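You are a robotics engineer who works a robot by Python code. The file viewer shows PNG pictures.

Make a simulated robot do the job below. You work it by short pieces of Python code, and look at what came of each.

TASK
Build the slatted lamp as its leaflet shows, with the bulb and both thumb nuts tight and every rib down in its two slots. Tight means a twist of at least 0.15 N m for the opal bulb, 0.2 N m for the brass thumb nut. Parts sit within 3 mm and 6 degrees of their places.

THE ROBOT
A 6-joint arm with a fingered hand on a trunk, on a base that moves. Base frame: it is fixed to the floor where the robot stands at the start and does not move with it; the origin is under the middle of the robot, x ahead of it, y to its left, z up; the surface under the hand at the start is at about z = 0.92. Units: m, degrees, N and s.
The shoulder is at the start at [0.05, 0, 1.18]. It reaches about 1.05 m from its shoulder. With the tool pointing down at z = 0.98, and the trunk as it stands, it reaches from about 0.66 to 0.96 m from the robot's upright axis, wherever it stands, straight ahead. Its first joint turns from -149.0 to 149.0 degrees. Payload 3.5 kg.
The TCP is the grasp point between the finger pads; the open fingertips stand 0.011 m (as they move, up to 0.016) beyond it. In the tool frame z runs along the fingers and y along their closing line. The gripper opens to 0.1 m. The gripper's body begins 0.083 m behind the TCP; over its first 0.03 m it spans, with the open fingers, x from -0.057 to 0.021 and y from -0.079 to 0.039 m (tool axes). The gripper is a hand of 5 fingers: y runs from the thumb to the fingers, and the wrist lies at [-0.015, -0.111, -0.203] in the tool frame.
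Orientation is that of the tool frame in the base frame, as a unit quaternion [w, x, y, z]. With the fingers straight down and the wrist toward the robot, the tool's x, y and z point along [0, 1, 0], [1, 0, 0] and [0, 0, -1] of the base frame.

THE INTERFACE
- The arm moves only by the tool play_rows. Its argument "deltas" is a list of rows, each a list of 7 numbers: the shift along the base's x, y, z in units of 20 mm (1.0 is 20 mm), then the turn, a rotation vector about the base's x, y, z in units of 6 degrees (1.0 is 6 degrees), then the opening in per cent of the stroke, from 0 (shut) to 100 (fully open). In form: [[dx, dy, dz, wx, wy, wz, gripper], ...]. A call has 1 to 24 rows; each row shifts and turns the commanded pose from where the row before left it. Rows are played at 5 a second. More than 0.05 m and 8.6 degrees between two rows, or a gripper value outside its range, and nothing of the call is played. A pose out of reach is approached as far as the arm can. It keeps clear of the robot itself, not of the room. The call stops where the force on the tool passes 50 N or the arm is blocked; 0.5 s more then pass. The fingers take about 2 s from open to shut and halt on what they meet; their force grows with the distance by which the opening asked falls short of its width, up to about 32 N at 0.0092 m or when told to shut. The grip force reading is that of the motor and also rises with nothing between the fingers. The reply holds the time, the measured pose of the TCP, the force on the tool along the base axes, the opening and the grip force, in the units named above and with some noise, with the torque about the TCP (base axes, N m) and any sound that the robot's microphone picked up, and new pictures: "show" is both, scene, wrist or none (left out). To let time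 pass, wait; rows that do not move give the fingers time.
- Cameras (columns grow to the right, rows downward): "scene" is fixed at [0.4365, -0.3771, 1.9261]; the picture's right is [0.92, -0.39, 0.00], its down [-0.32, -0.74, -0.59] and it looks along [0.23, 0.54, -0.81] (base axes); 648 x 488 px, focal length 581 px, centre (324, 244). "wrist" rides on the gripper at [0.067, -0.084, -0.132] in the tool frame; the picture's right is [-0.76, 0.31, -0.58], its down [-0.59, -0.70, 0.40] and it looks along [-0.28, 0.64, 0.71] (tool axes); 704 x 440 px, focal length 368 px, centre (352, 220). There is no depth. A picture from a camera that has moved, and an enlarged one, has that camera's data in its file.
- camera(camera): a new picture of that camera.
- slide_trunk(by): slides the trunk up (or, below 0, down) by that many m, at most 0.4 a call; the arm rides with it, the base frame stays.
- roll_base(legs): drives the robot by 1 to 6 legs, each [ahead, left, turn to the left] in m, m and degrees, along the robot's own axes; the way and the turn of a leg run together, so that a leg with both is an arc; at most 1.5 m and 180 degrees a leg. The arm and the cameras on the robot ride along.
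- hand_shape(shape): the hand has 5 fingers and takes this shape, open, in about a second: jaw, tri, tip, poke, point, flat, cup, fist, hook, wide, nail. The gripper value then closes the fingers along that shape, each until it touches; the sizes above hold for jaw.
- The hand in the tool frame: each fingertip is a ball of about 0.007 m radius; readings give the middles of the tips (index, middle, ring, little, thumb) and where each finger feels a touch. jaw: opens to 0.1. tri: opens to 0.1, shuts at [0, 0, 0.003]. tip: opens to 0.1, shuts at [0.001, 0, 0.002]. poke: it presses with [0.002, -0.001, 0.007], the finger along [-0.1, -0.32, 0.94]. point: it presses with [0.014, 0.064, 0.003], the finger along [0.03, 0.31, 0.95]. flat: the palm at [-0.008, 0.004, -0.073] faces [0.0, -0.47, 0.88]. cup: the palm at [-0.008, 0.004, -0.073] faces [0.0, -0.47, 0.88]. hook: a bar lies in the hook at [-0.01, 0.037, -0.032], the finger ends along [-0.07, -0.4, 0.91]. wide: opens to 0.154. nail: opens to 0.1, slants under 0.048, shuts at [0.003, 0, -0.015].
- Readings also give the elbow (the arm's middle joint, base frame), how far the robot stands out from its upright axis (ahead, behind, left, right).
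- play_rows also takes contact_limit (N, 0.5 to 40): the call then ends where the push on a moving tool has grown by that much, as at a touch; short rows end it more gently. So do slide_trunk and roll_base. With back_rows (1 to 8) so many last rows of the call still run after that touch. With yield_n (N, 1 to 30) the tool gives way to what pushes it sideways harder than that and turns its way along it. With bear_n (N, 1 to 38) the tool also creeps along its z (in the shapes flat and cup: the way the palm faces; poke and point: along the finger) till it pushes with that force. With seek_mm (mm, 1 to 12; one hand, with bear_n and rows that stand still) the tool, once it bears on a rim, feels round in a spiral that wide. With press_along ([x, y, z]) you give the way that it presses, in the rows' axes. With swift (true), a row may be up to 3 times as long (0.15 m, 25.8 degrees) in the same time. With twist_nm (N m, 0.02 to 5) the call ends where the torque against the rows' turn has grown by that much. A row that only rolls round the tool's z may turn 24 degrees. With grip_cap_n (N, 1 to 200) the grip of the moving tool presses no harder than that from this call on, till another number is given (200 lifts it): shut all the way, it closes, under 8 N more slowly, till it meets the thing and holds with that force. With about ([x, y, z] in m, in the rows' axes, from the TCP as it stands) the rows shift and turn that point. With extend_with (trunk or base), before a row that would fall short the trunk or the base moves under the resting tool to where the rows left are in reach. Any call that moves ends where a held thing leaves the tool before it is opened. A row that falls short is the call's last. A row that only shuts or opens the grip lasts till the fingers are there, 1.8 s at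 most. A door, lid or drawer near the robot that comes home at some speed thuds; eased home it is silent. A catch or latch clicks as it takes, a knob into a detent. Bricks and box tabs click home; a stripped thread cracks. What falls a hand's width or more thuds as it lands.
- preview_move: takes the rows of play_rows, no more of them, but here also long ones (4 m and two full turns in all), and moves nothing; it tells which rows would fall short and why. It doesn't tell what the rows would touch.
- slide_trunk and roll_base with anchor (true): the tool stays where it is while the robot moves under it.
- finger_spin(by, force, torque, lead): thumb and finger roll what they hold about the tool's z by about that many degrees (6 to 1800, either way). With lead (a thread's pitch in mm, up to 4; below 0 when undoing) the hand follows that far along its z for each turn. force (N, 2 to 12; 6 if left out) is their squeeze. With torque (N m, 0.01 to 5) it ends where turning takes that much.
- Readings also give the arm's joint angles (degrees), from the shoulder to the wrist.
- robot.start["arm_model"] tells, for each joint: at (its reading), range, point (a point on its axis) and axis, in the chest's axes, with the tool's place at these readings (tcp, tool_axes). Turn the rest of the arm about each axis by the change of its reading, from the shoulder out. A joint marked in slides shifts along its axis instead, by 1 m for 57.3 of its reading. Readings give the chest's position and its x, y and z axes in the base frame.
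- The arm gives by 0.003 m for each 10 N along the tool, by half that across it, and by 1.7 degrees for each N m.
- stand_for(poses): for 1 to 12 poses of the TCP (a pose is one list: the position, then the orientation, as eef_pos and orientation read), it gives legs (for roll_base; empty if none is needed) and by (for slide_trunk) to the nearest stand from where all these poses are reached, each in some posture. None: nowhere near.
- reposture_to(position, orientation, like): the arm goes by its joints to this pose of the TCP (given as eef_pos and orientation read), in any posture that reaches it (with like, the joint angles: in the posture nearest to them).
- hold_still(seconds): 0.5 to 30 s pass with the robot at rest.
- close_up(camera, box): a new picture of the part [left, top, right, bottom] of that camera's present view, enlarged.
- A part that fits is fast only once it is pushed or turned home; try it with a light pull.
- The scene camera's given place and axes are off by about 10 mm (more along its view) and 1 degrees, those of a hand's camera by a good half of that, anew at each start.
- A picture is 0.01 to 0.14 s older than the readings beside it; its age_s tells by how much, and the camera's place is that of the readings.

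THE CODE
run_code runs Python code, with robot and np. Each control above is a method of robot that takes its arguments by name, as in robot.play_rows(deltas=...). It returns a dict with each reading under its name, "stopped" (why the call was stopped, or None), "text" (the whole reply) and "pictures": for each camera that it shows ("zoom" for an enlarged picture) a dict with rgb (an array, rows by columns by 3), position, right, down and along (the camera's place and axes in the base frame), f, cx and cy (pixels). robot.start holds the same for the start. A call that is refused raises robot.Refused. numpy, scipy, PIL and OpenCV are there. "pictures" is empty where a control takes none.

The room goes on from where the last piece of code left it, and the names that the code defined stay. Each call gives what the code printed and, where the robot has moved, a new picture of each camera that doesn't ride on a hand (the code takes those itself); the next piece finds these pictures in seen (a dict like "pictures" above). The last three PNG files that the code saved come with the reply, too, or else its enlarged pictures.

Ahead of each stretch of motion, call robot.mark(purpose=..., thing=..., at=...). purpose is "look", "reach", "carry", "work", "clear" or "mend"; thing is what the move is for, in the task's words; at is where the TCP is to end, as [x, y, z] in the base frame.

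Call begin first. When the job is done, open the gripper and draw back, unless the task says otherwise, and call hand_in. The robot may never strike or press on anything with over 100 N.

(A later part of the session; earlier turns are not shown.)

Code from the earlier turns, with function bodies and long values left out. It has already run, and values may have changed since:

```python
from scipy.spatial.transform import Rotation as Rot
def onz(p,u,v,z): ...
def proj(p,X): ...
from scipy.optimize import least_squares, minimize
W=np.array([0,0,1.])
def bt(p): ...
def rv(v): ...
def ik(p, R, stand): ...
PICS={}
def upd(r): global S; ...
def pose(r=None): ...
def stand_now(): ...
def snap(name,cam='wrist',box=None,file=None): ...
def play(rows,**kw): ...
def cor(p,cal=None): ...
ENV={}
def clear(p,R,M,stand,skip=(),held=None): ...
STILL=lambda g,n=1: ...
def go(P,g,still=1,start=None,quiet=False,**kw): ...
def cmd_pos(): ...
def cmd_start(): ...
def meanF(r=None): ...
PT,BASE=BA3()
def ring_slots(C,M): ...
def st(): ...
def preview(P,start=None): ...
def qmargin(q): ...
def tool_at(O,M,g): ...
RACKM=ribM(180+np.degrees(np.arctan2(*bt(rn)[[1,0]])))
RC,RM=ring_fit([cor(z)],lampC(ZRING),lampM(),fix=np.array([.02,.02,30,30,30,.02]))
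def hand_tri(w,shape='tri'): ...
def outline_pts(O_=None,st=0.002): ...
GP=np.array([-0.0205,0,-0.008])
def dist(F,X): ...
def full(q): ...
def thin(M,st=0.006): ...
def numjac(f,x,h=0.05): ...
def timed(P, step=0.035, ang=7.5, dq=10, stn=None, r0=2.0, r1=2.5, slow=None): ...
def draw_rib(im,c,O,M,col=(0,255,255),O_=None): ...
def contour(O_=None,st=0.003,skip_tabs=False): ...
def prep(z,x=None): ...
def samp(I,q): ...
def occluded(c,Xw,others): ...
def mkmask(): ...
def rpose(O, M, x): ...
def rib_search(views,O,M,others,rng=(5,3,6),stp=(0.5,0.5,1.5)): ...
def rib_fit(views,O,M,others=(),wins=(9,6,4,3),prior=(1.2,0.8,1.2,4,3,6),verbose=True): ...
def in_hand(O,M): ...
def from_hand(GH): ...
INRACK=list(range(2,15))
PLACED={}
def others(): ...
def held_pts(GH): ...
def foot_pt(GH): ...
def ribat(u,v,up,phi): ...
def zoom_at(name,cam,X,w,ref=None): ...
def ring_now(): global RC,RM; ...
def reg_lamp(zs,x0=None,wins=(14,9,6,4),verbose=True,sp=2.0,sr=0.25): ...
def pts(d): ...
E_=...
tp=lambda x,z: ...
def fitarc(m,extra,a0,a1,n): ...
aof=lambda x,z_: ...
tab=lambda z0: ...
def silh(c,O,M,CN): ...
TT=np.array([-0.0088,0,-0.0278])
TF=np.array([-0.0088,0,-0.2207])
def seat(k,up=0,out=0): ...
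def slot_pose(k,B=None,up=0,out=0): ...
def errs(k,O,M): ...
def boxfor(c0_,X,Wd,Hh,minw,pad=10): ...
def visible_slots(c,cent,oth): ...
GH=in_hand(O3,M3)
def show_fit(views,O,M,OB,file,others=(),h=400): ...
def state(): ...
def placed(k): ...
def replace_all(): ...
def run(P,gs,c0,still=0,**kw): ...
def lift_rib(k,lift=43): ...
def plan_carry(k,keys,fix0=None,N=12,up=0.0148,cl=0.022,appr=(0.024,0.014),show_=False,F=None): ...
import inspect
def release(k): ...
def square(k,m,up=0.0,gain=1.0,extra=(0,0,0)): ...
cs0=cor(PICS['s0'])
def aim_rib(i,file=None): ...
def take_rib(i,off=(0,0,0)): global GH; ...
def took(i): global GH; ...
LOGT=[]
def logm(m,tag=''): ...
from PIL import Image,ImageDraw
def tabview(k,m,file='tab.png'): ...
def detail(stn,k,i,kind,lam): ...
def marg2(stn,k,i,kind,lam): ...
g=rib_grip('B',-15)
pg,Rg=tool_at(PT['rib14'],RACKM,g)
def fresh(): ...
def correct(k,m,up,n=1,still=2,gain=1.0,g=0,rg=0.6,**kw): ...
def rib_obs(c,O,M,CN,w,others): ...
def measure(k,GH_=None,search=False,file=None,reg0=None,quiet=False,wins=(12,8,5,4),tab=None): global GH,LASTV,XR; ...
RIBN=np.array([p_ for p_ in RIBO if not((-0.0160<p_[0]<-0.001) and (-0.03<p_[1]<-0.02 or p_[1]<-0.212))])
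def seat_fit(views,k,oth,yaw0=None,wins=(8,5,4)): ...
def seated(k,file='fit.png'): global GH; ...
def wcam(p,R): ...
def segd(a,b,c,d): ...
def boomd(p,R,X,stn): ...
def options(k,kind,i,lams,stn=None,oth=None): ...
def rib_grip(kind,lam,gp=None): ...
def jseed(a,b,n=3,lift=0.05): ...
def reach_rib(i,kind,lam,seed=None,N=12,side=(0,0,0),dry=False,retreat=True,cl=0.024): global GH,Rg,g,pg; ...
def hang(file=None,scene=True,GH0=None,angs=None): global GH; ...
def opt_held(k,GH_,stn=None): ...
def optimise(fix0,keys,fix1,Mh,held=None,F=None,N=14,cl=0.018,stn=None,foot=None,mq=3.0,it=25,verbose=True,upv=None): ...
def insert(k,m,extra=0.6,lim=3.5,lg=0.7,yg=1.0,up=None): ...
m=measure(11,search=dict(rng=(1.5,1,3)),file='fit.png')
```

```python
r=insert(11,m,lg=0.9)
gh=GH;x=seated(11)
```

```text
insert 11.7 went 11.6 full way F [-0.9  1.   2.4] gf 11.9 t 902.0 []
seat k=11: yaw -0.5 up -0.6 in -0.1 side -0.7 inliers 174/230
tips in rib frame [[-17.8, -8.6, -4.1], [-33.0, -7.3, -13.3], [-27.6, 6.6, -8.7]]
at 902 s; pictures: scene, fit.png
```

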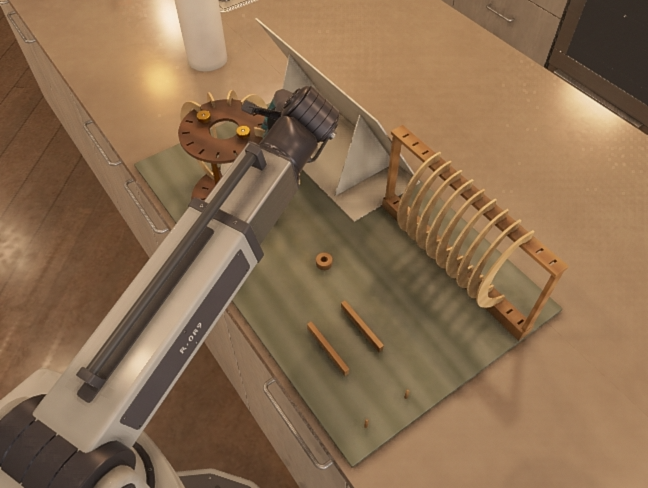

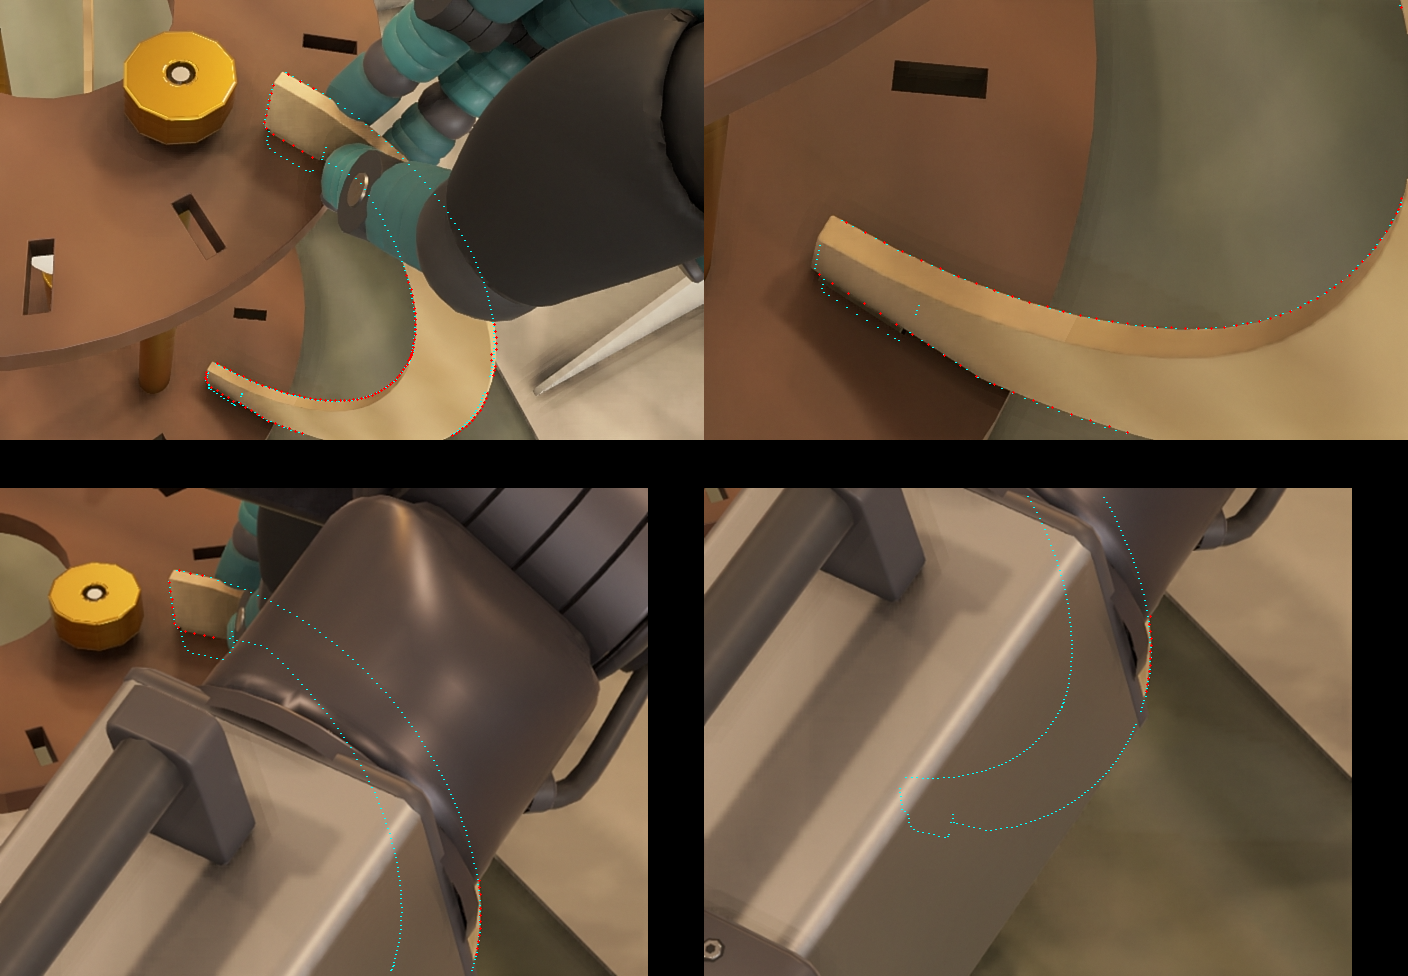

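```python
release(11);x=seated(11);placed(11)
def swiv(g,a):  # hand pose in the rib's frame if the rib swivels by a about the tool's z
    return g[0],g[1]@rv([0,0,-a])
def options(k,kind,i,lams,angs=(0,8,16),stn=None):
    stn=stn or stand_now();oth=list(PLACED.values())
    for lam in lams:
        g=rib_grip(kind,lam);out=[]
        for a in angs:
            g2=swiv(g,a);O,M=seat(k,0.012);p,R=tool_at(O,M,g2);c=wcam(p,R);Xf=O+M@TF;uv=proj(c,Xf)
            mg=min(qmargin(ik(*tool_at(*seat(k,up,out_),g2),stn)[0]) for up,out_ in ((0,0),(0.024,0.014)));cl=clear(*tool_at(*seat(k),g2),hand_tri(0.014),stn,(),None)
            out.append(f"[{a}: m{mg:5.1f} w{'-' if occluded(c,Xf[None],oth)[0] or uv[1]>432 else 'V'}{uv[1]:.0f} s{boomd(p,R,Xf,stn)[0]*1000:3.0f}{'h' if occluded(cs0,Xf[None],oth)[0] else ''} c{cl[0]*1000:.0f}{cl[1]}]")
        print(k,kind,lam,'pick %.1f'%marg2(stn,k,i,kind,lam)[0],' '.join(out))
options(13,'B',12,(-12,-8,-4,0,5,10,20,28));options(12,'B',11,(-10,-5,0,5,10,20,25,30))
```

```text
open [ 16.5  13.8 -14.5]
seat k=11: yaw -0.2 up 0.1 in -0.1 side -0.4 inliers 160/227
tips in rib frame [[-16.5, -15.5, -5.7], [-31.8, -16.1, -13.8], [-29.4, 13.3, -12.0]]
13 B -12 pick 1.8 [0: m 13.0 w-324 s 79 c1ring] [8: m  5.2 w-316 s 75 c0ring] [16: m -0.6 w-310 s 73 c0ring]
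13 B -8 pick 4.6 [0: m 10.9 w-334 s 73 c2ring] [8: m  3.3 w-328 s 70 c1ring] [16: m -3.3 w-323 s 67 c1ring]
13 B -4 pick 7.4 [0: m  9.5 w-342 s 68 c2ring] [8: m  1.6 w-339 s 64 c2ring] [16: m -5.9 w-335 s 62 c2ring]
13 B 0 pick 10.3 [0: m  8.2 w-351 s 63 c3ring] [8: m -0.4 w-349 s 59 c2ring] [16: m -8.4 w-348 s 56 c2ring]
13 B 5 pick 14.1 [0: m  7.2 w-361 s 56 c3ring] [8: m -2.9 w-362 s 52 c2ring] [16: m-10.2 w-363 s 49 c2ring]
13 B 10 pick 17.9 [0: m  7.4 w-371 s 49 c2ring] [8: m -4.6 w-374 s 45 c2ring] [16: m-11.5 w-378 s 42 c1ring]
13 B 20 pick 25.9 [0: m  8.8 w-388 s 35 c2ring] [8: m -5.2 w-397 s 30 c1ring] [16: m-14.9 wV406 s 27 c0ring]
13 B 28 pick 32.4 [0: m  6.6 wV400 s 23 c2ring] [8: m -2.8 wV413 s 19 c2ring] [16: m-15.0 wV425 s 15 c1ring]
12 B -10 pick 1.9 [0: m 28.8 w-329 s102 c1ring] [8: m 30.7 w-322 s 95 c1ring] [16: m 22.8 w-316 s 88 c1ring]
12 B -5 pick 5.4 [0: m 30.8 w-340 s 92 c2ring] [8: m 31.0 w-336 s 84 c2ring] [16: m 21.8 w-332 s 78 c2ring]
12 B 0 pick 9.0 [0: m 31.1 w-351 s 81 c3ring] [8: m 31.4 w-349 s 73 c2ring] [16: m 21.1 w-348 s 67 c2ring]
12 B 5 pick 12.8 [0: m 31.5 w-361 s 71 c3ring] [8: m 31.9 w-362 s 63 c2ring] [16: m 20.8 w-363 s 56 c2ring]
12 B 10 pick 16.6 [0: m 32.1 w-371 s 60 c3ring] [8: m 32.1 w-374 s 52 c2ring] [16: m 20.7 w-378 s 46 c1ring]
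12 B 20 pick 24.5 [0: m 30.9 w-388 s 39 c2ring] [8: m 28.3 w-397 s 31 c1ring] [16: m 21.1 wV406 s 24 c0ring]
12 B 25 pick 28.5 [0: m 29.0 w-395 s 27 c2ring] [8: m 26.5 wV407 s 20 c1ring] [16: m 20.7 wV418 s 14 c1ring]
12 B 30 pick 32.7 [0: m 27.1 w-402 s 16 c2ring] [8: m 24.8 wV417 s 10 c2ring] [16: m 20.5 wV430 s  3 c1ring]
at 904 s; pictures: scene, fit.png
```

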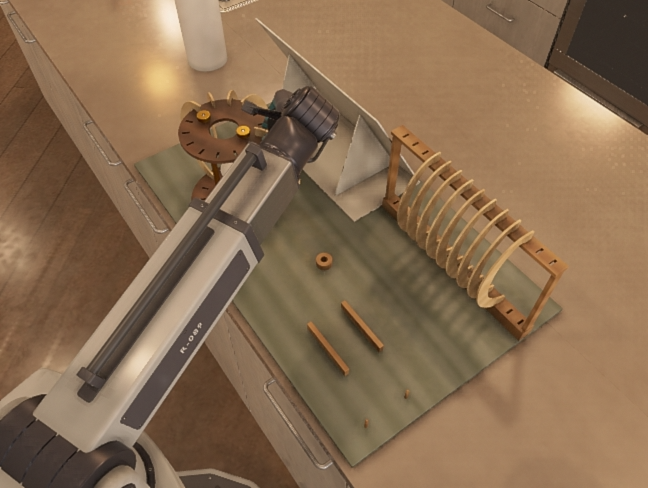

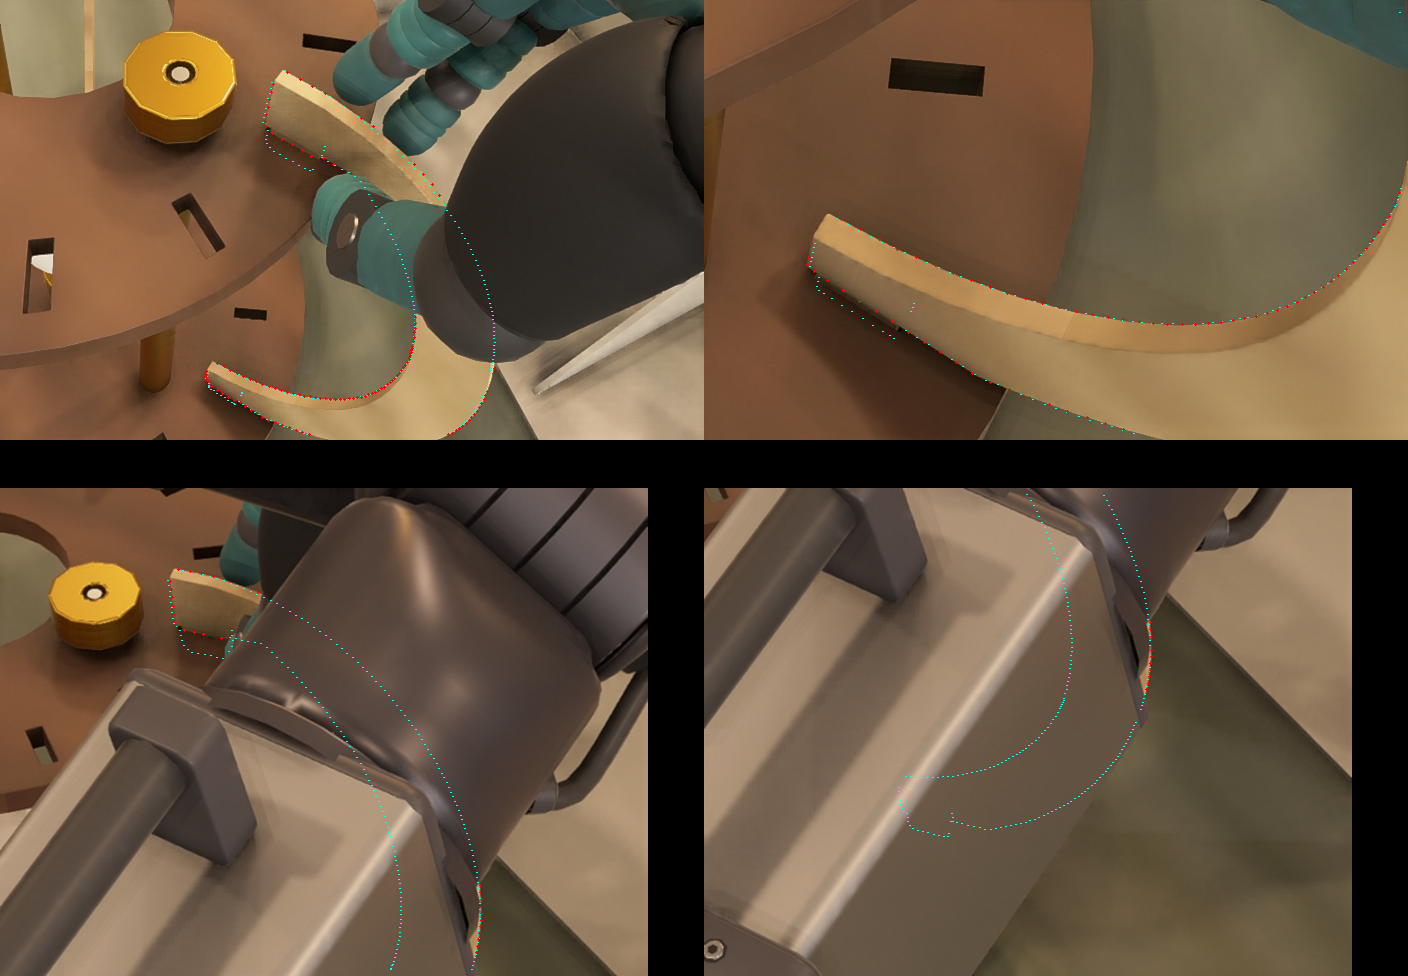

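```python
def take_rib(i,off=(0,0,0),cap=8):
    ft=np.array(S['fingertips'])[[0,1,4],1]*1000;assert min(ft[0],ft[1],-ft[2])>10.3 and -ft[2]<14.5,ft
    c0=cmd_start();y=Rg[:,1]*0.001;off=RACKM@np.array(off)/1000
    r=go([(pg+off-Rg[:,2]*h+y*f,Rg) for h,f in ((0.012,1),(0.007,1),(0.002,0.6),(0,0))],9.5,still=0,start=((c0[0]+pose()[0])/2,c0[1]),contact_limit=4,quiet=True)
    assert not r['stopped']
    r=play(STILL(4.5,2),grip_cap_n=cap);print('near',np.array(S['fingertips'])[[0,1,4],1]*1000,r['grip_force'],r['time'])
    r=play(STILL(0,2))
    for _ in range(2):
        if r['grip_force']<6: r=play(STILL(0,2))
    st();assert r['grip_force']>5;print(np.array(S['fingertips'])[[0,1,4],1]*1000)
    took(i)
r=reach_rib(12,'B',-9)
d=aim_rib(12,'fit.png')
```

```text
n 17 qmin [  -5.1  105.3    6.4  -38.4 -110.3   -9.4] qmax [ 12.  112.2  17.3  32.1 -77.7  76.1] dq 6.3 clear (0.0274, 'rib12', 'f02') at 16
cost 10.4 margin 4.7 rows 21 clear [49, 73, 71, 63, 69, 76, 77, 72, 68, 64, 60, 56, 52, 48, 45, 39, 27] zmax 1.233
t 908.9 stop None at [ 0.9502 -0.1695  1.1806] err mm [ 0.1 -0.9 -2.3] deg [ 0.31 -0.03  0.14] F [-0.5  0.5  0.1] w 0.0086 gf 0.0
tips y [ 10.3  12.4 -12. ]
rib seen at [ 0.2  2.7 -0.1] n 39
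at 909 s; pictures: scene, fit.png
```

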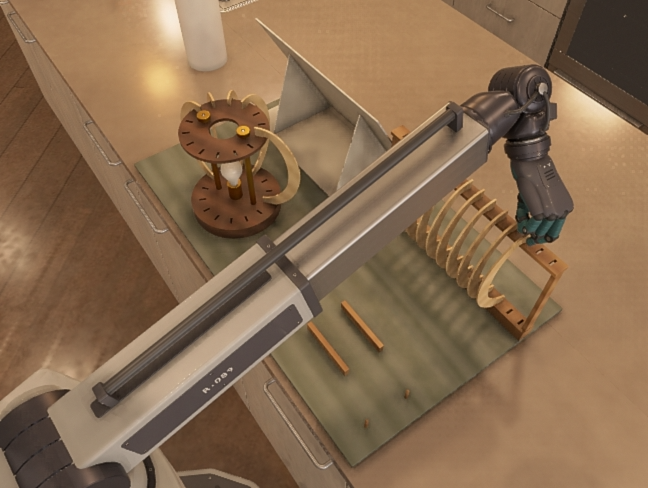

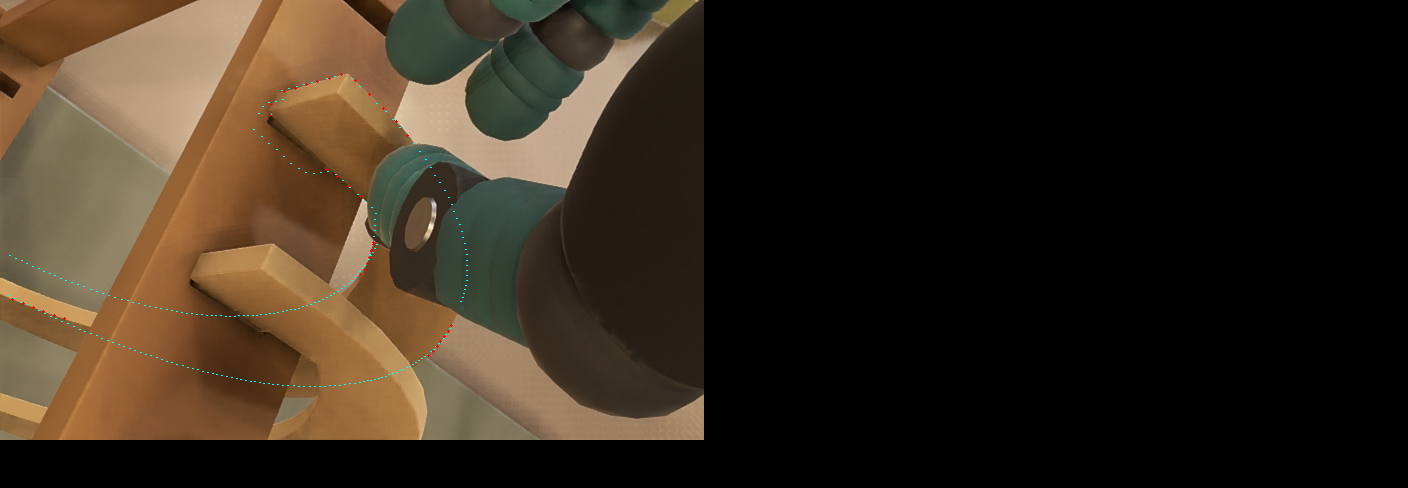

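```python
def aim_rib(i,file=None,scene=True):
    O,M=PT[f'rib{i}'],RACKM;cw=cor(snap('_w'));e=outline_pts(st=0.004);Xr=O+np.c_[e[:,0],0*e[:,0],e[:,1]]@M.T
    oth=[(PT[f'rib{j}'],RACKM) for j in INRACK if j!=i]
    vs=[prep(snap('_w1',box=boxfor(cw,Xr[e[:,1]>-0.16],704,440,200,25)))]
    if scene: vs.append(prep(snap('_s1',cam='scene',box=boxfor(cs0,Xr,648,488,96,10))))
    CN=contour(RIBN);ax=np.array([-0.0088,0,0]);best=None
    def pose_(x):
        M2=M@rv([x[4],0,x[0]]);return O+M@(ax+np.array([x[2],x[3],x[1]])/1000)-M2@ax,M2
    for y0 in (-9,-6,-3,0,3,6,9):
        x=np.array([y0,0,0,0.,0])
        for w in (10,6,4):
            OB=[rib_obs(c,*pose_(x),CN,w,oth) for c in vs]
            def f(x):
                O2,M2=pose_(x);return np.concatenate([((proj(c,O2+X@M2.T)-E)*G).sum(1)/(0.8 if c['wrist'] else 2.0) for c,(X,G,E,_) in zip(vs,OB)]+[x/np.array([12,0.7,0.8,2,0.5])*3])
            s=least_squares(f,x,loss='cauchy',f_scale=1.5);x=s.x
        sc=(abs(s.fun[:-5])<1.2).sum()
        if best is None or sc>best[0]: best=(sc,x,OB)
    sc,x,OB=best;O2,M2=pose_(x);d=M.T@(O2+M2@GP-O-M@GP)*1000;print('rib seen at',d.round(1),'yaw',x[0].round(1),'inl',sc,[len(o[0]) for o in OB])
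    if file: show_fit(vs,O2,M2,OB,file)
    return d,x[0]
d,yw=aim_rib(12,'fit.png')
```

```text
rib seen at [-0.2  1.7 -0.9] yaw -3.1 inl 181 [65, 165]
at 909 s; pictures: fit.png
```

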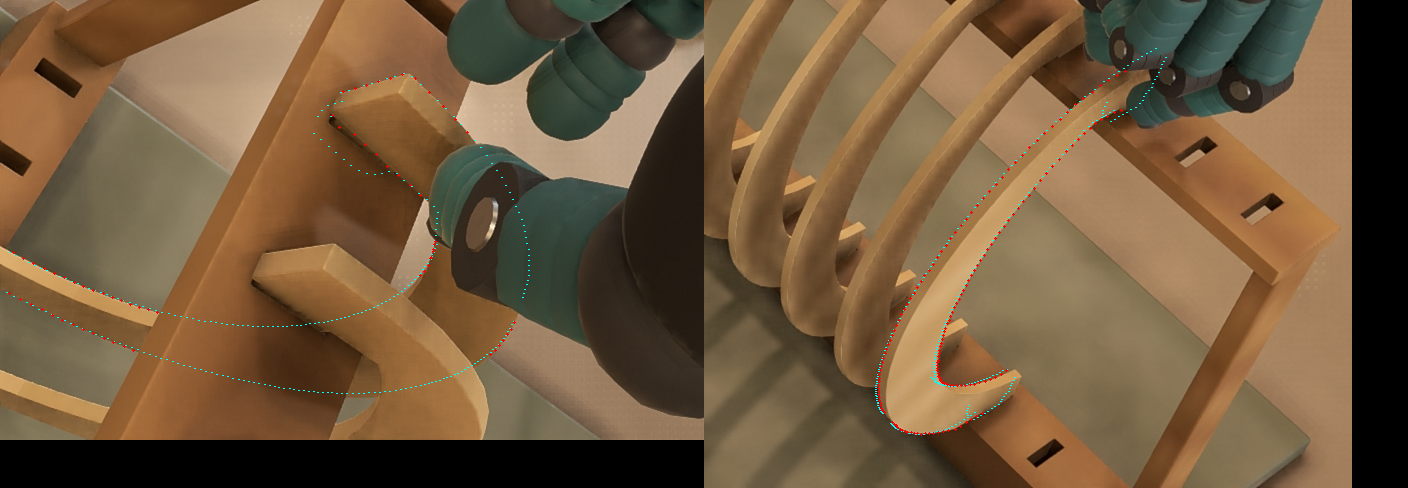

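```python
def take_rib(i,off=(0,0,0),cap=8):
    ft=np.array(S['fingertips'])[[0,1,4],1]*1000;assert min(ft[0],ft[1],-ft[2])>10.0 and -ft[2]<14.5,ft
    c0=cmd_start();y=Rg[:,1]*0.001;off=RACKM@np.array(off)/1000
    r=go([(pg+off-Rg[:,2]*h+y*f,Rg) for h,f in ((0.012,1),(0.007,1),(0.002,0.6),(0,0))],9.5,still=0,start=((c0[0]+pose()[0])/2,c0[1]),contact_limit=4,quiet=True)
    assert not r['stopped']
    r=play(STILL(4.5,2),grip_cap_n=cap);print('near',np.array(S['fingertips'])[[0,1,4],1]*1000,r['grip_force'],r['time'])
    r=play(STILL(0,2))
    for _ in range(2):
        if r['grip_force']<6: r=play(STILL(0,2))
    st();assert r['grip_force']>5;print(np.array(S['fingertips'])[[0,1,4],1]*1000)
    took(i)
take_rib(12,off=(0.8,1.3,0));lift_rib(13);print(np.array(S['fingertips'])[[0,1,4],1]*1000);hang('fit.png',GH0=g)
for k in (13,12): opt_held(k,GH)
```

```text
near [ 9.1  7.9 -6.2] 4.5 911.3
t 912.1 None at [ 0.9492 -0.1676  1.1685] F [ 0.4 -0.5 -0.1] T [-0.01  0.01  0.02] w 0.0036 gf 7.7 ['touch: [[0.0096, 0.0038, 0.0023], [-0.0094, 0.0031, 0.0033], -, -, [0.0003, -0.0012, 0.0012]]']
[ 7.9  7.9 -6.8]
t 914.2 None at [ 0.948  -0.1656  1.2122] F [-0.3 -0.   0.4] T [-0.03  0.03  0.  ] w 0.0036 gf 7.9 ['touch: [[0.0076, 0.0032, 0.0022], [-0.0087, 0.0026, 0.0032], -, -, [0.0001, -0.0009, 0.0019]]']
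[ 8.   7.9 -6.8]
rib fit n [109, 161] med 0.4 x [-1.72 -0.52 -1.16  0.24 -0.89 -1.03]
tips angle 0.3 best 0.3 hangs [ 2.1 -1.8 -1.8] [141.6   2.   -1.    0. ] grip at [-18.2   0.7  -3.6]
13 marg [np.float64(14.0), np.float64(12.3)] [-17. 104.   0.  10.  29. -75. -63.] wrist foot [165. 336.] hid scene [0.071 0.194] (0.0025, 'L0', 'f01')
12 marg [np.float64(26.9), np.float64(30.0)] [-19. 105.   0.   7.  12. -67. -36.] wrist foot [165. 336.] hid scene [0.1   0.184] (0.0027, 'ring', 'f02')
at 914 s; pictures: scene, fit.png
```

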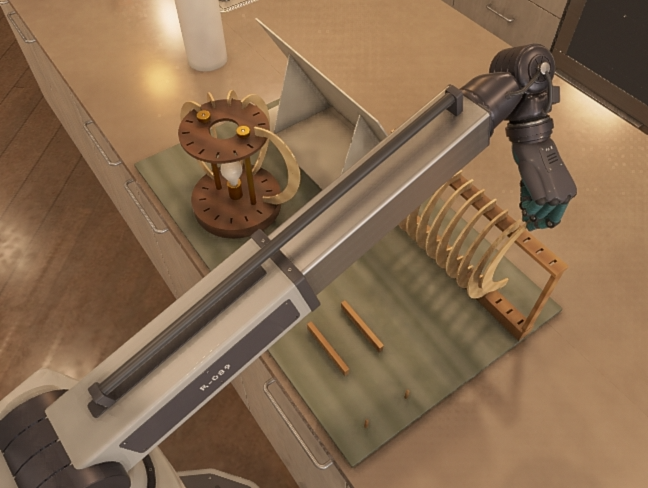

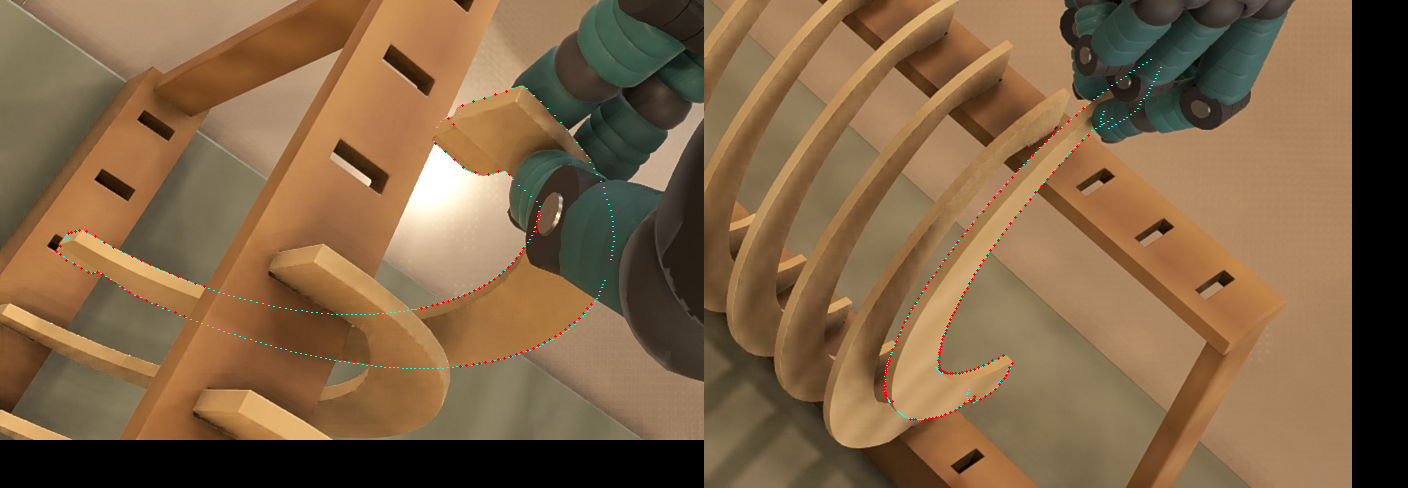

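```python
P,c0,ok=plan_carry(13,[(0.86,-0.12,0.05,205),(0.82,0.04,0.05,260),(0.81,0.2,0.04,310),(0.80,0.32,0.035,350)],show_=True,N=14,up=0.0158,appr=(0.025,0.014));print(ok,len(P))
```

```text
n 30 qmin [ -17.5  105.3    4.3  -46.4 -112.6  -62.1] qmax [ 11.6 111.9  16.9  28.5 -70.1  77.8] dq 6.4 clear (0.005, 'ring', 'held') at 29
cost 14.5 margins [3, 2, 3, 6, 10, 13, 16, 19, 22, 23, 21, 19, 18, 17, 17, 17, 18, 20, 21, 23, 26, 28, 29, 29, 30, 25, 16, 12, 13, 13]
clear [14, 14, 20, 30, 25, 23, 26, 35, 40, 45, 50, 55, 58, 62, 62, 56, 47, 39, 41, 60, 44, 26, 24, 34, 42, 34, 27, 15, 7, 5]
every row is in reach

[ 0.9588 -0.1671  1.2173] phi 179 foot [ 0.9567 -0.1588  0.9953]
[ 0.908  -0.1663  1.2246] phi -179 foot [ 0.9049 -0.1643  1.0024]
[ 0.8766 -0.1552  1.2249] phi -166 foot [ 0.8707 -0.1728  1.0035]
[ 0.8565 -0.127   1.225 ] phi -151 foot [ 0.8504 -0.1481  1.0039]
[ 0.8417 -0.0903  1.2249] phi -136 foot [ 0.8368 -0.1104  1.0037]
[ 0.8304 -0.0469  1.2243] phi -122 foot [ 0.8269 -0.0655  1.0029]
[0.8223 0.0018 1.2228] phi -107 foot [ 0.8203 -0.0149  1.0012]
[0.8172 0.0537 1.2208] phi -92 foot [0.8165 0.0395 0.9991]
[0.8136 0.1069 1.2193] phi -78 foot [0.8143 0.0959 0.9974]
[0.8102 0.1597 1.2189] phi -63 foot [0.8124 0.1525 0.9968]
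[0.8056 0.2108 1.2195] phi -49 foot [0.8089 0.207  0.9973]
[0.7986 0.2589 1.22  ] phi -34 foot [0.8027 0.2576 0.9979]
[0.7883 0.3036 1.2188] phi -19 foot [0.7934 0.304  0.9967]
[0.7714 0.3457 1.2093] phi -5 foot [0.7792 0.3467 0.9873]
[0.7497 0.3591 1.19  ] phi 0 foot [0.7592 0.3595 0.968 ]
True 30
at 914 s; pictures: scene
```

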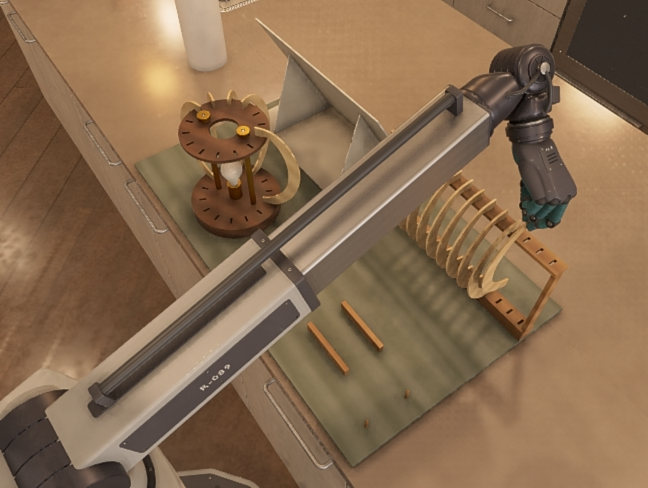

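```python
z=snap('_z',cam='scene',box=[230,10,450,230*0+10+166+40]);c=cor(z);im=Image.fromarray(np.asarray(z['rgb']));dr=ImageDraw.Draw(im)
print(list(ENV.keys()));E_=ENV['leaflet'];print(E_.shape,bt(E_[:,:3].min(0)) if False else '',np.array([bt(x) for x in E_[:,:3]]).min(0),np.array([bt(x) for x in E_[:,:3]]).max(0))
for q in proj(c,E_[::3,:3]): dr.point([q[0],q[1]],fill=(255,0,0))
for p_,R_ in P[18::2]:
    M_=R_@GH[1].T;O_=p_-M_@GH[0];e=outline_pts(st=0.004)
    for q in proj(c,O_+np.c_[e[:,0],0*e[:,0],e[:,1]]@M_.T): dr.point([q[0],q[1]],fill=(0,255,255))
im.resize((im.width*2,im.height*2)).save('z.png')
```

```text
['rack', 'leaflet', 'rodA', 'rodB', 'base', 'jar', 'bottle', 'counter', 'rib4', 'rib5', 'rib6', 'rib7', 'rib8', 'rib9', 'rib10', 'rib11', 'bulb', 'slB', 'slA', 'ring', 'nutB', 'pot', 'mat', 'nutA', 'holder', 'sticks', 'pegs', 'L3', 'L2', 'L1', 'L0', 'L11']
Traceback (most recent call last):
  File "code311", line 2, in <module>
    print(list(ENV.keys()));E_=ENV['leaflet'];print(E_.shape,bt(E_[:,:3].min(0)) if False else '',np.array([bt(x) for x in E_[:,:3]]).min(0),np.array([bt(x) for x in E_[:,:3]]).max(0))
                                                    ^^^^^^^^
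AttributeError: 'scipy.spatial._ckdtree.cKDTree' object has no attribute 'shape'
at 914 s; pictures: 1782_zoom.png
```

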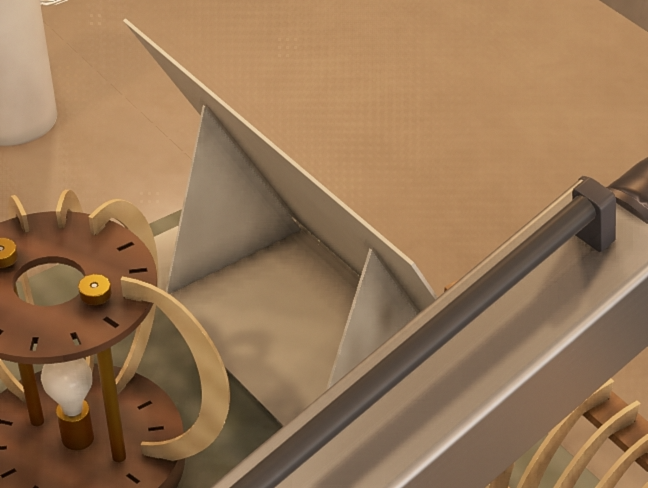

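```python
E_=ENV['leaflet'].data;T_=np.array([bt(x) for x in E_[::7]]);print(T_.min(0),T_.max(0))
for q in proj(c,E_[::3,:3]): dr.point([q[0],q[1]],fill=(255,0,0))
for p_,R_ in P[18::2]:
    M_=R_@GH[1].T;O_=p_-M_@GH[0];e=outline_pts(st=0.004)
    for q in proj(c,O_+np.c_[e[:,0],0*e[:,0],e[:,1]]@M_.T): dr.point([q[0],q[1]],fill=(0,255,255))
im.resize((im.width*2,im.height*2)).save('z.png')
```

```text
[0.858 0.168 0.93 ] [1.0546 0.5911 1.1963]
at 914 s; pictures: z.png
```

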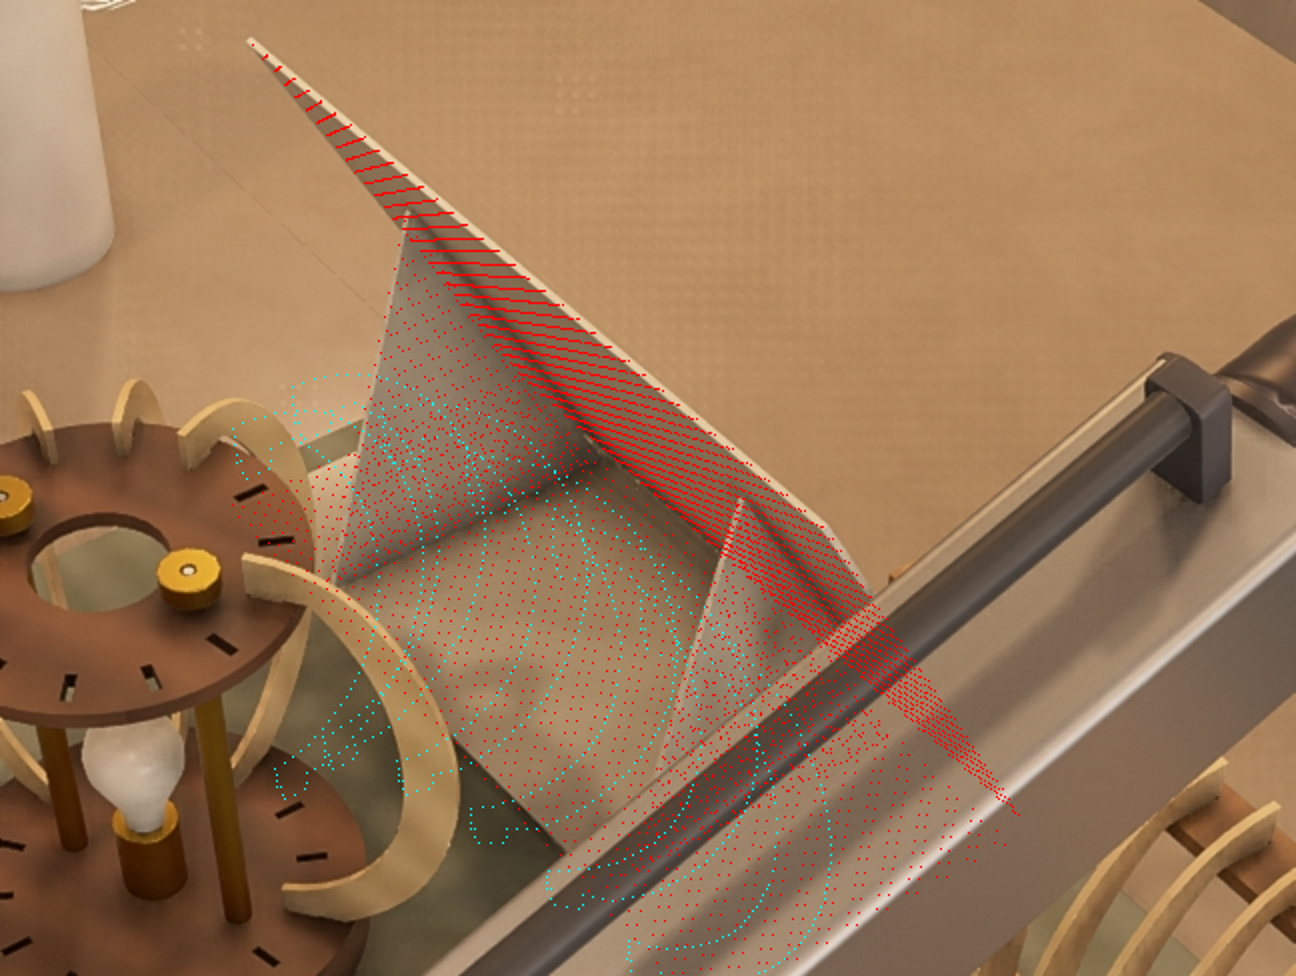

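```python
t=preview(P[1::2][:-4]+P[-8:],c0)['text'];assert 'every row' in t,t
go(P,0,still=2,start=c0);print(S['joint angles'],np.array(S['fingertips'])[[0,1,4],1]*1000)
m=measure(13,search=dict(rng=(2.5,2,4.5)),file='fit.png');logm(m,'arrive')
```

```text
t 920.2 stop stopped in row 24: the held thing left the tool; the commanded pose is now the measured one at [0.8096 0.2745 1.2162] err mm [ 45.5 -84.   32.2] deg [  0.97   1.28 -26.94] F [ 0.3 -0.2 -0.4] w 0.0 gf 6.5
[-12.2, 108.9, 0.0, 8.6, 17.1, -71.6, -40.0] [ 5.4  5.1 -5.3]
reg n [(24, 0), (32, 0)] shift [ 1.6   0.92 -0.84] rot [ 0.27 -0.1   0.07] med 0.55
search [23.1  1.  -2.   3. ]
rib fit n [6, 0, 0, 0] med 0.44 x [ 0.5   0.02 -0.54  0.75 -0.24 -0.05]
grip at [-18.5   0.7  -3.2]
top (in,side,up) [-46.5  78.5  47.4] foot [-34.3  75.8  47.8] yaw -23.9
at 920 s; pictures: scene, fit.png
```

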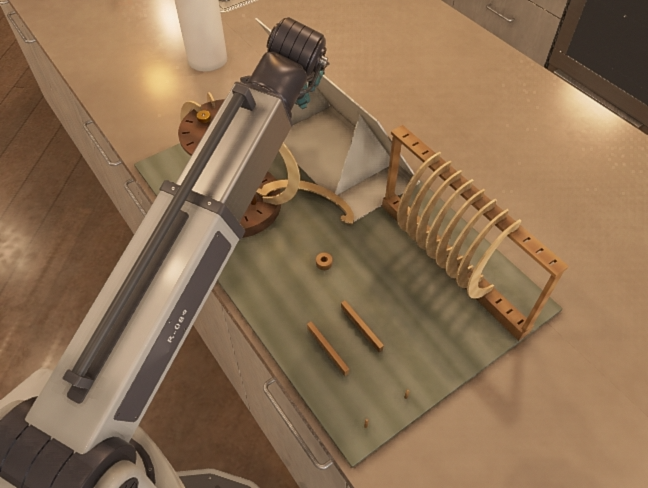

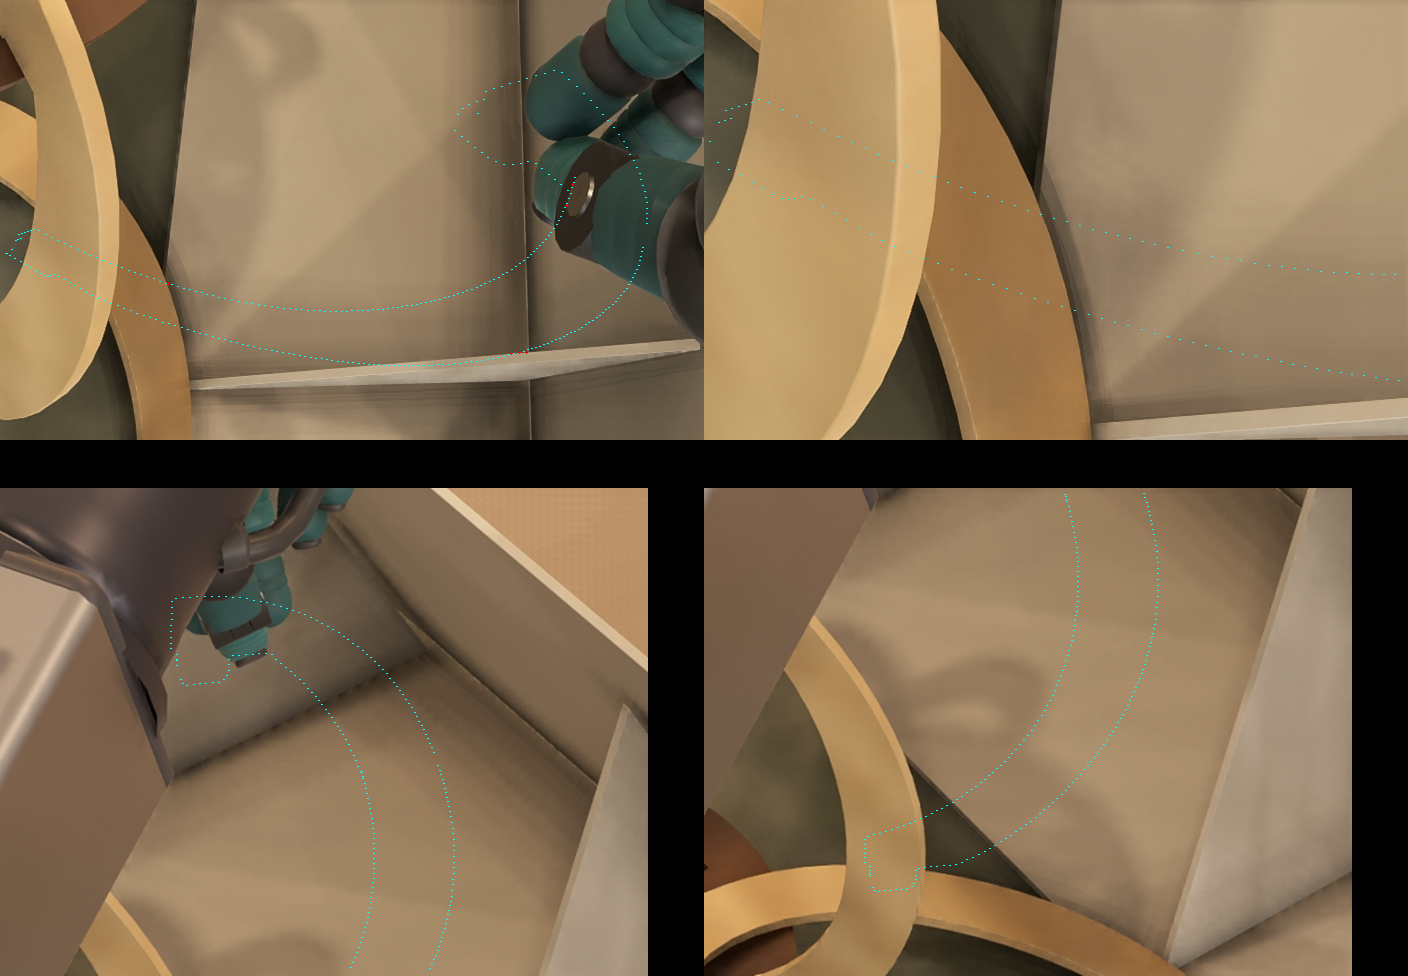

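```python
print(S['text'])
wf=snap('wdrop',file='w.png');z=snap('sdrop',cam='scene',box=[230,140,380,253],file='z.png')
```

```text
time: 920.2
eef_pos: [0.7333, 0.4394, 1.2162]
orientation: [0.086, 0.114, 0.99, 0.016]
contact_force: [0.3, -0.1, -0.4]
ft_torque: [-0.01, 0.0, 0.0]
width: 0.0
grip_force: 6.5
shape: tri
fingertips: [[0.0085, 0.0054, 0.0013], [-0.0093, 0.0051, 0.0036], [-0.0235, -0.0169, -0.0409], [-0.0333, -0.0163, -0.0493], [0.0, -0.0053, 0.0028]]
joint angles: [-12.2, 108.9, 0.0, 8.6, 17.1, -71.6, -40.0]
elbow: [0.6143, 0.2622, 1.3825]
joints allow a turn about the tool's z of: [140.0, -30.0]
trunk travel left (down, up): [-0.704, 0.006]
robot x, y, heading: [0.187, -0.0856, 28.0]
stands out: [0.773, 0.334, 0.31, 0.315]
chest position: [0.1851, -0.0813, 1.2079]
chest axes: [[0.8843, 0.4669, 0.0006], [-0.4669, 0.8843, -0.001], [-0.001, 0.0006, 1.0]]
stops so far: 2, the hardest at 62 N
stopped in row 24: the held thing left the tool; the commanded pose is now the measured one
at 920 s; pictures: w.png, z.png
```

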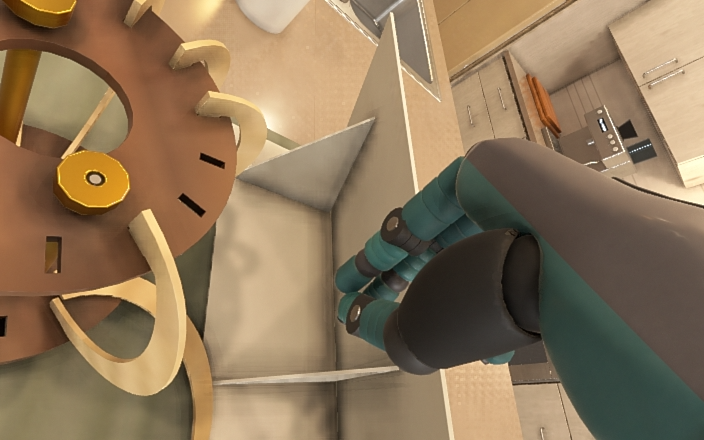

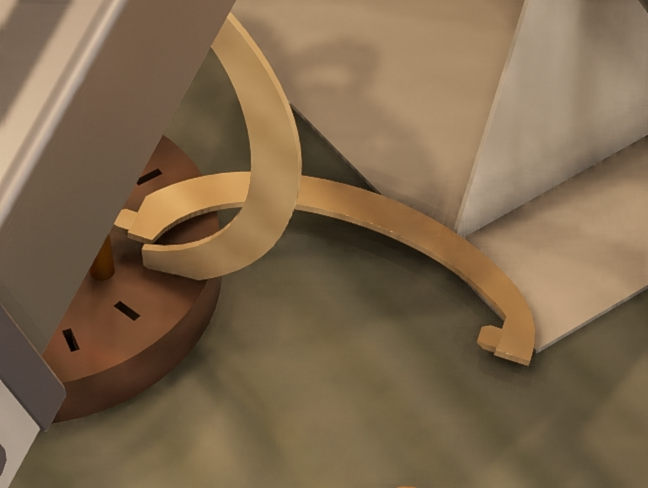

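```python
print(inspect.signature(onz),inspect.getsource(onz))
cz=cor(PICS['sdrop']);print('mat z',ENV['mat'].data[:,2].max())
pts2=[((0,-0.002,0),(531,358)),((0,-0.002,-0.0182),(495,349)),((-0.0088,-0.001,-0.0278),(479,334)),((-0.0088,-0.001,-0.2207),(119,216)),((0,-0.002,-0.1988),(155,237)),((0,-0.002,-0.2111),(129,231))]
O0=onz(PICS['sdrop'],(531,358),0.936) if True else None;F0=onz(PICS['sdrop'],(129,231),0.967);print(O0,F0,bt(O0),bt(F0),np.linalg.norm(O0-F0))
```

```text
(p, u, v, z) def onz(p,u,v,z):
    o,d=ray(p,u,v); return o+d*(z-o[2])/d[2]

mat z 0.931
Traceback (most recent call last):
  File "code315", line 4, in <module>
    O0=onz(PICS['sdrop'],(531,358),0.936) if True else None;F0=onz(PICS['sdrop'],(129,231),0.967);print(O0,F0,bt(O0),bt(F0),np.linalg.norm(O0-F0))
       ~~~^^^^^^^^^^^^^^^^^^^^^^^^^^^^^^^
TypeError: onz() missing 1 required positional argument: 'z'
at 920 s; pictures: none, as the robot has not moved
```

```python
O0=onz(cz,531,358,0.936);F0=onz(cz,129,231,0.967);print(bt(O0),bt(F0),np.linalg.norm(O0-F0))
ez=(O0-F0)/np.linalg.norm(O0-F0);ey=-W+ez*(W@ez);ey/=np.linalg.norm(ey);M0=np.stack([np.cross(ey,ez),ey,ez],1)
def f(x):
    M_=M0@rv(x[3:]);O_=O0+x[:3]/1000;r_=[(proj(cz,O_+M_@np.array(X))-np.array(uv)) for X,uv in pts2]
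    X=O_+np.c_[e[:,0],0*e[:,0]+0.002,e[:,1]]@M_.T
    return np.r_[np.ravel(r_),(X[:,2].min()-0.931)*3000,x[5]*0.05]
s=least_squares(f,np.zeros(6));Od=O0+s.x[:3]/1000;Md=M0@rv(s.x[3:]);print(s.x.round(1),s.fun.round(1))
Xr=Od+np.c_[e[:,0],0*e[:,0],e[:,1]]@Md.T;cw=cor(snap('_w'))
# register the hand camera on the lamp
rs=ring_slots(RC,RM)[0];mm=visible_slots(cw,rs,[]);xr=reg_lamp([snap('_wr2',box=boxfor(cw,rs[mm],704,440,200,22))])
vs=[prep(snap('_w1',box=[20,250,324,440]),xr),prep(snap('_s1',cam='scene',box=[248,158,368,248]))]
best=None
for a in (-15,-10,-5,0,5,10,15):
    M1=Md@rv([0,0,a]);O2,M2,OB=rib_fit(vs,Od,M1,list(PLACED.values()),wins=(16,10,6,4),prior=(5,5,5,6,6,10),verbose=False);n=sum(len(o[0]) for o in OB)
    print(a,n,bt(O2),np.degrees(Rot.from_matrix(Md.T@M2).as_rotvec()).round(1))
    if best is None or n>best[0]: best=(n,O2,M2,OB)
n,Od,Md,OB=best;show_fit(vs,Od,Md,OB,'fit.png')
```

```text
[0.8583 0.1638 0.936 ] [0.7246 0.3281 0.967 ] 0.21399520326914975
[ -4.8  -7.3   7.1  -0.    0.5 -13.8] [-1.2  1.3  0.2 -1.   1.3 -0.5 -0.8  0.5 -1.2  0.6  1.7 -0.9 -0.  -0.7]
reg n [(31, 0)] shift [ 1.72  0.91 -0.07] rot [ 0.13 -0.08  0.15] med 0.64
-15 79 [0.8623 0.171  0.9227] [ -4.6  -7.1 -16.7]
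-10 98 [0.8612 0.1692 0.9248] [-4.8 -6.2 -8.2]
-5 118 [0.8752 0.1823 0.9232] [ -3.9 -12.7 -13.6]
0 270 [0.8542 0.1602 0.9383] [-1.3 -1.8  5.3]
5 269 [0.8543 0.1602 0.9382] [-1.3 -1.8  5.3]
10 270 [0.8542 0.1602 0.9383] [-1.3 -1.8  5.3]
15 269 [0.8543 0.1602 0.9382] [-1.3 -1.8  5.3]
at 920 s; pictures: fit.png
```

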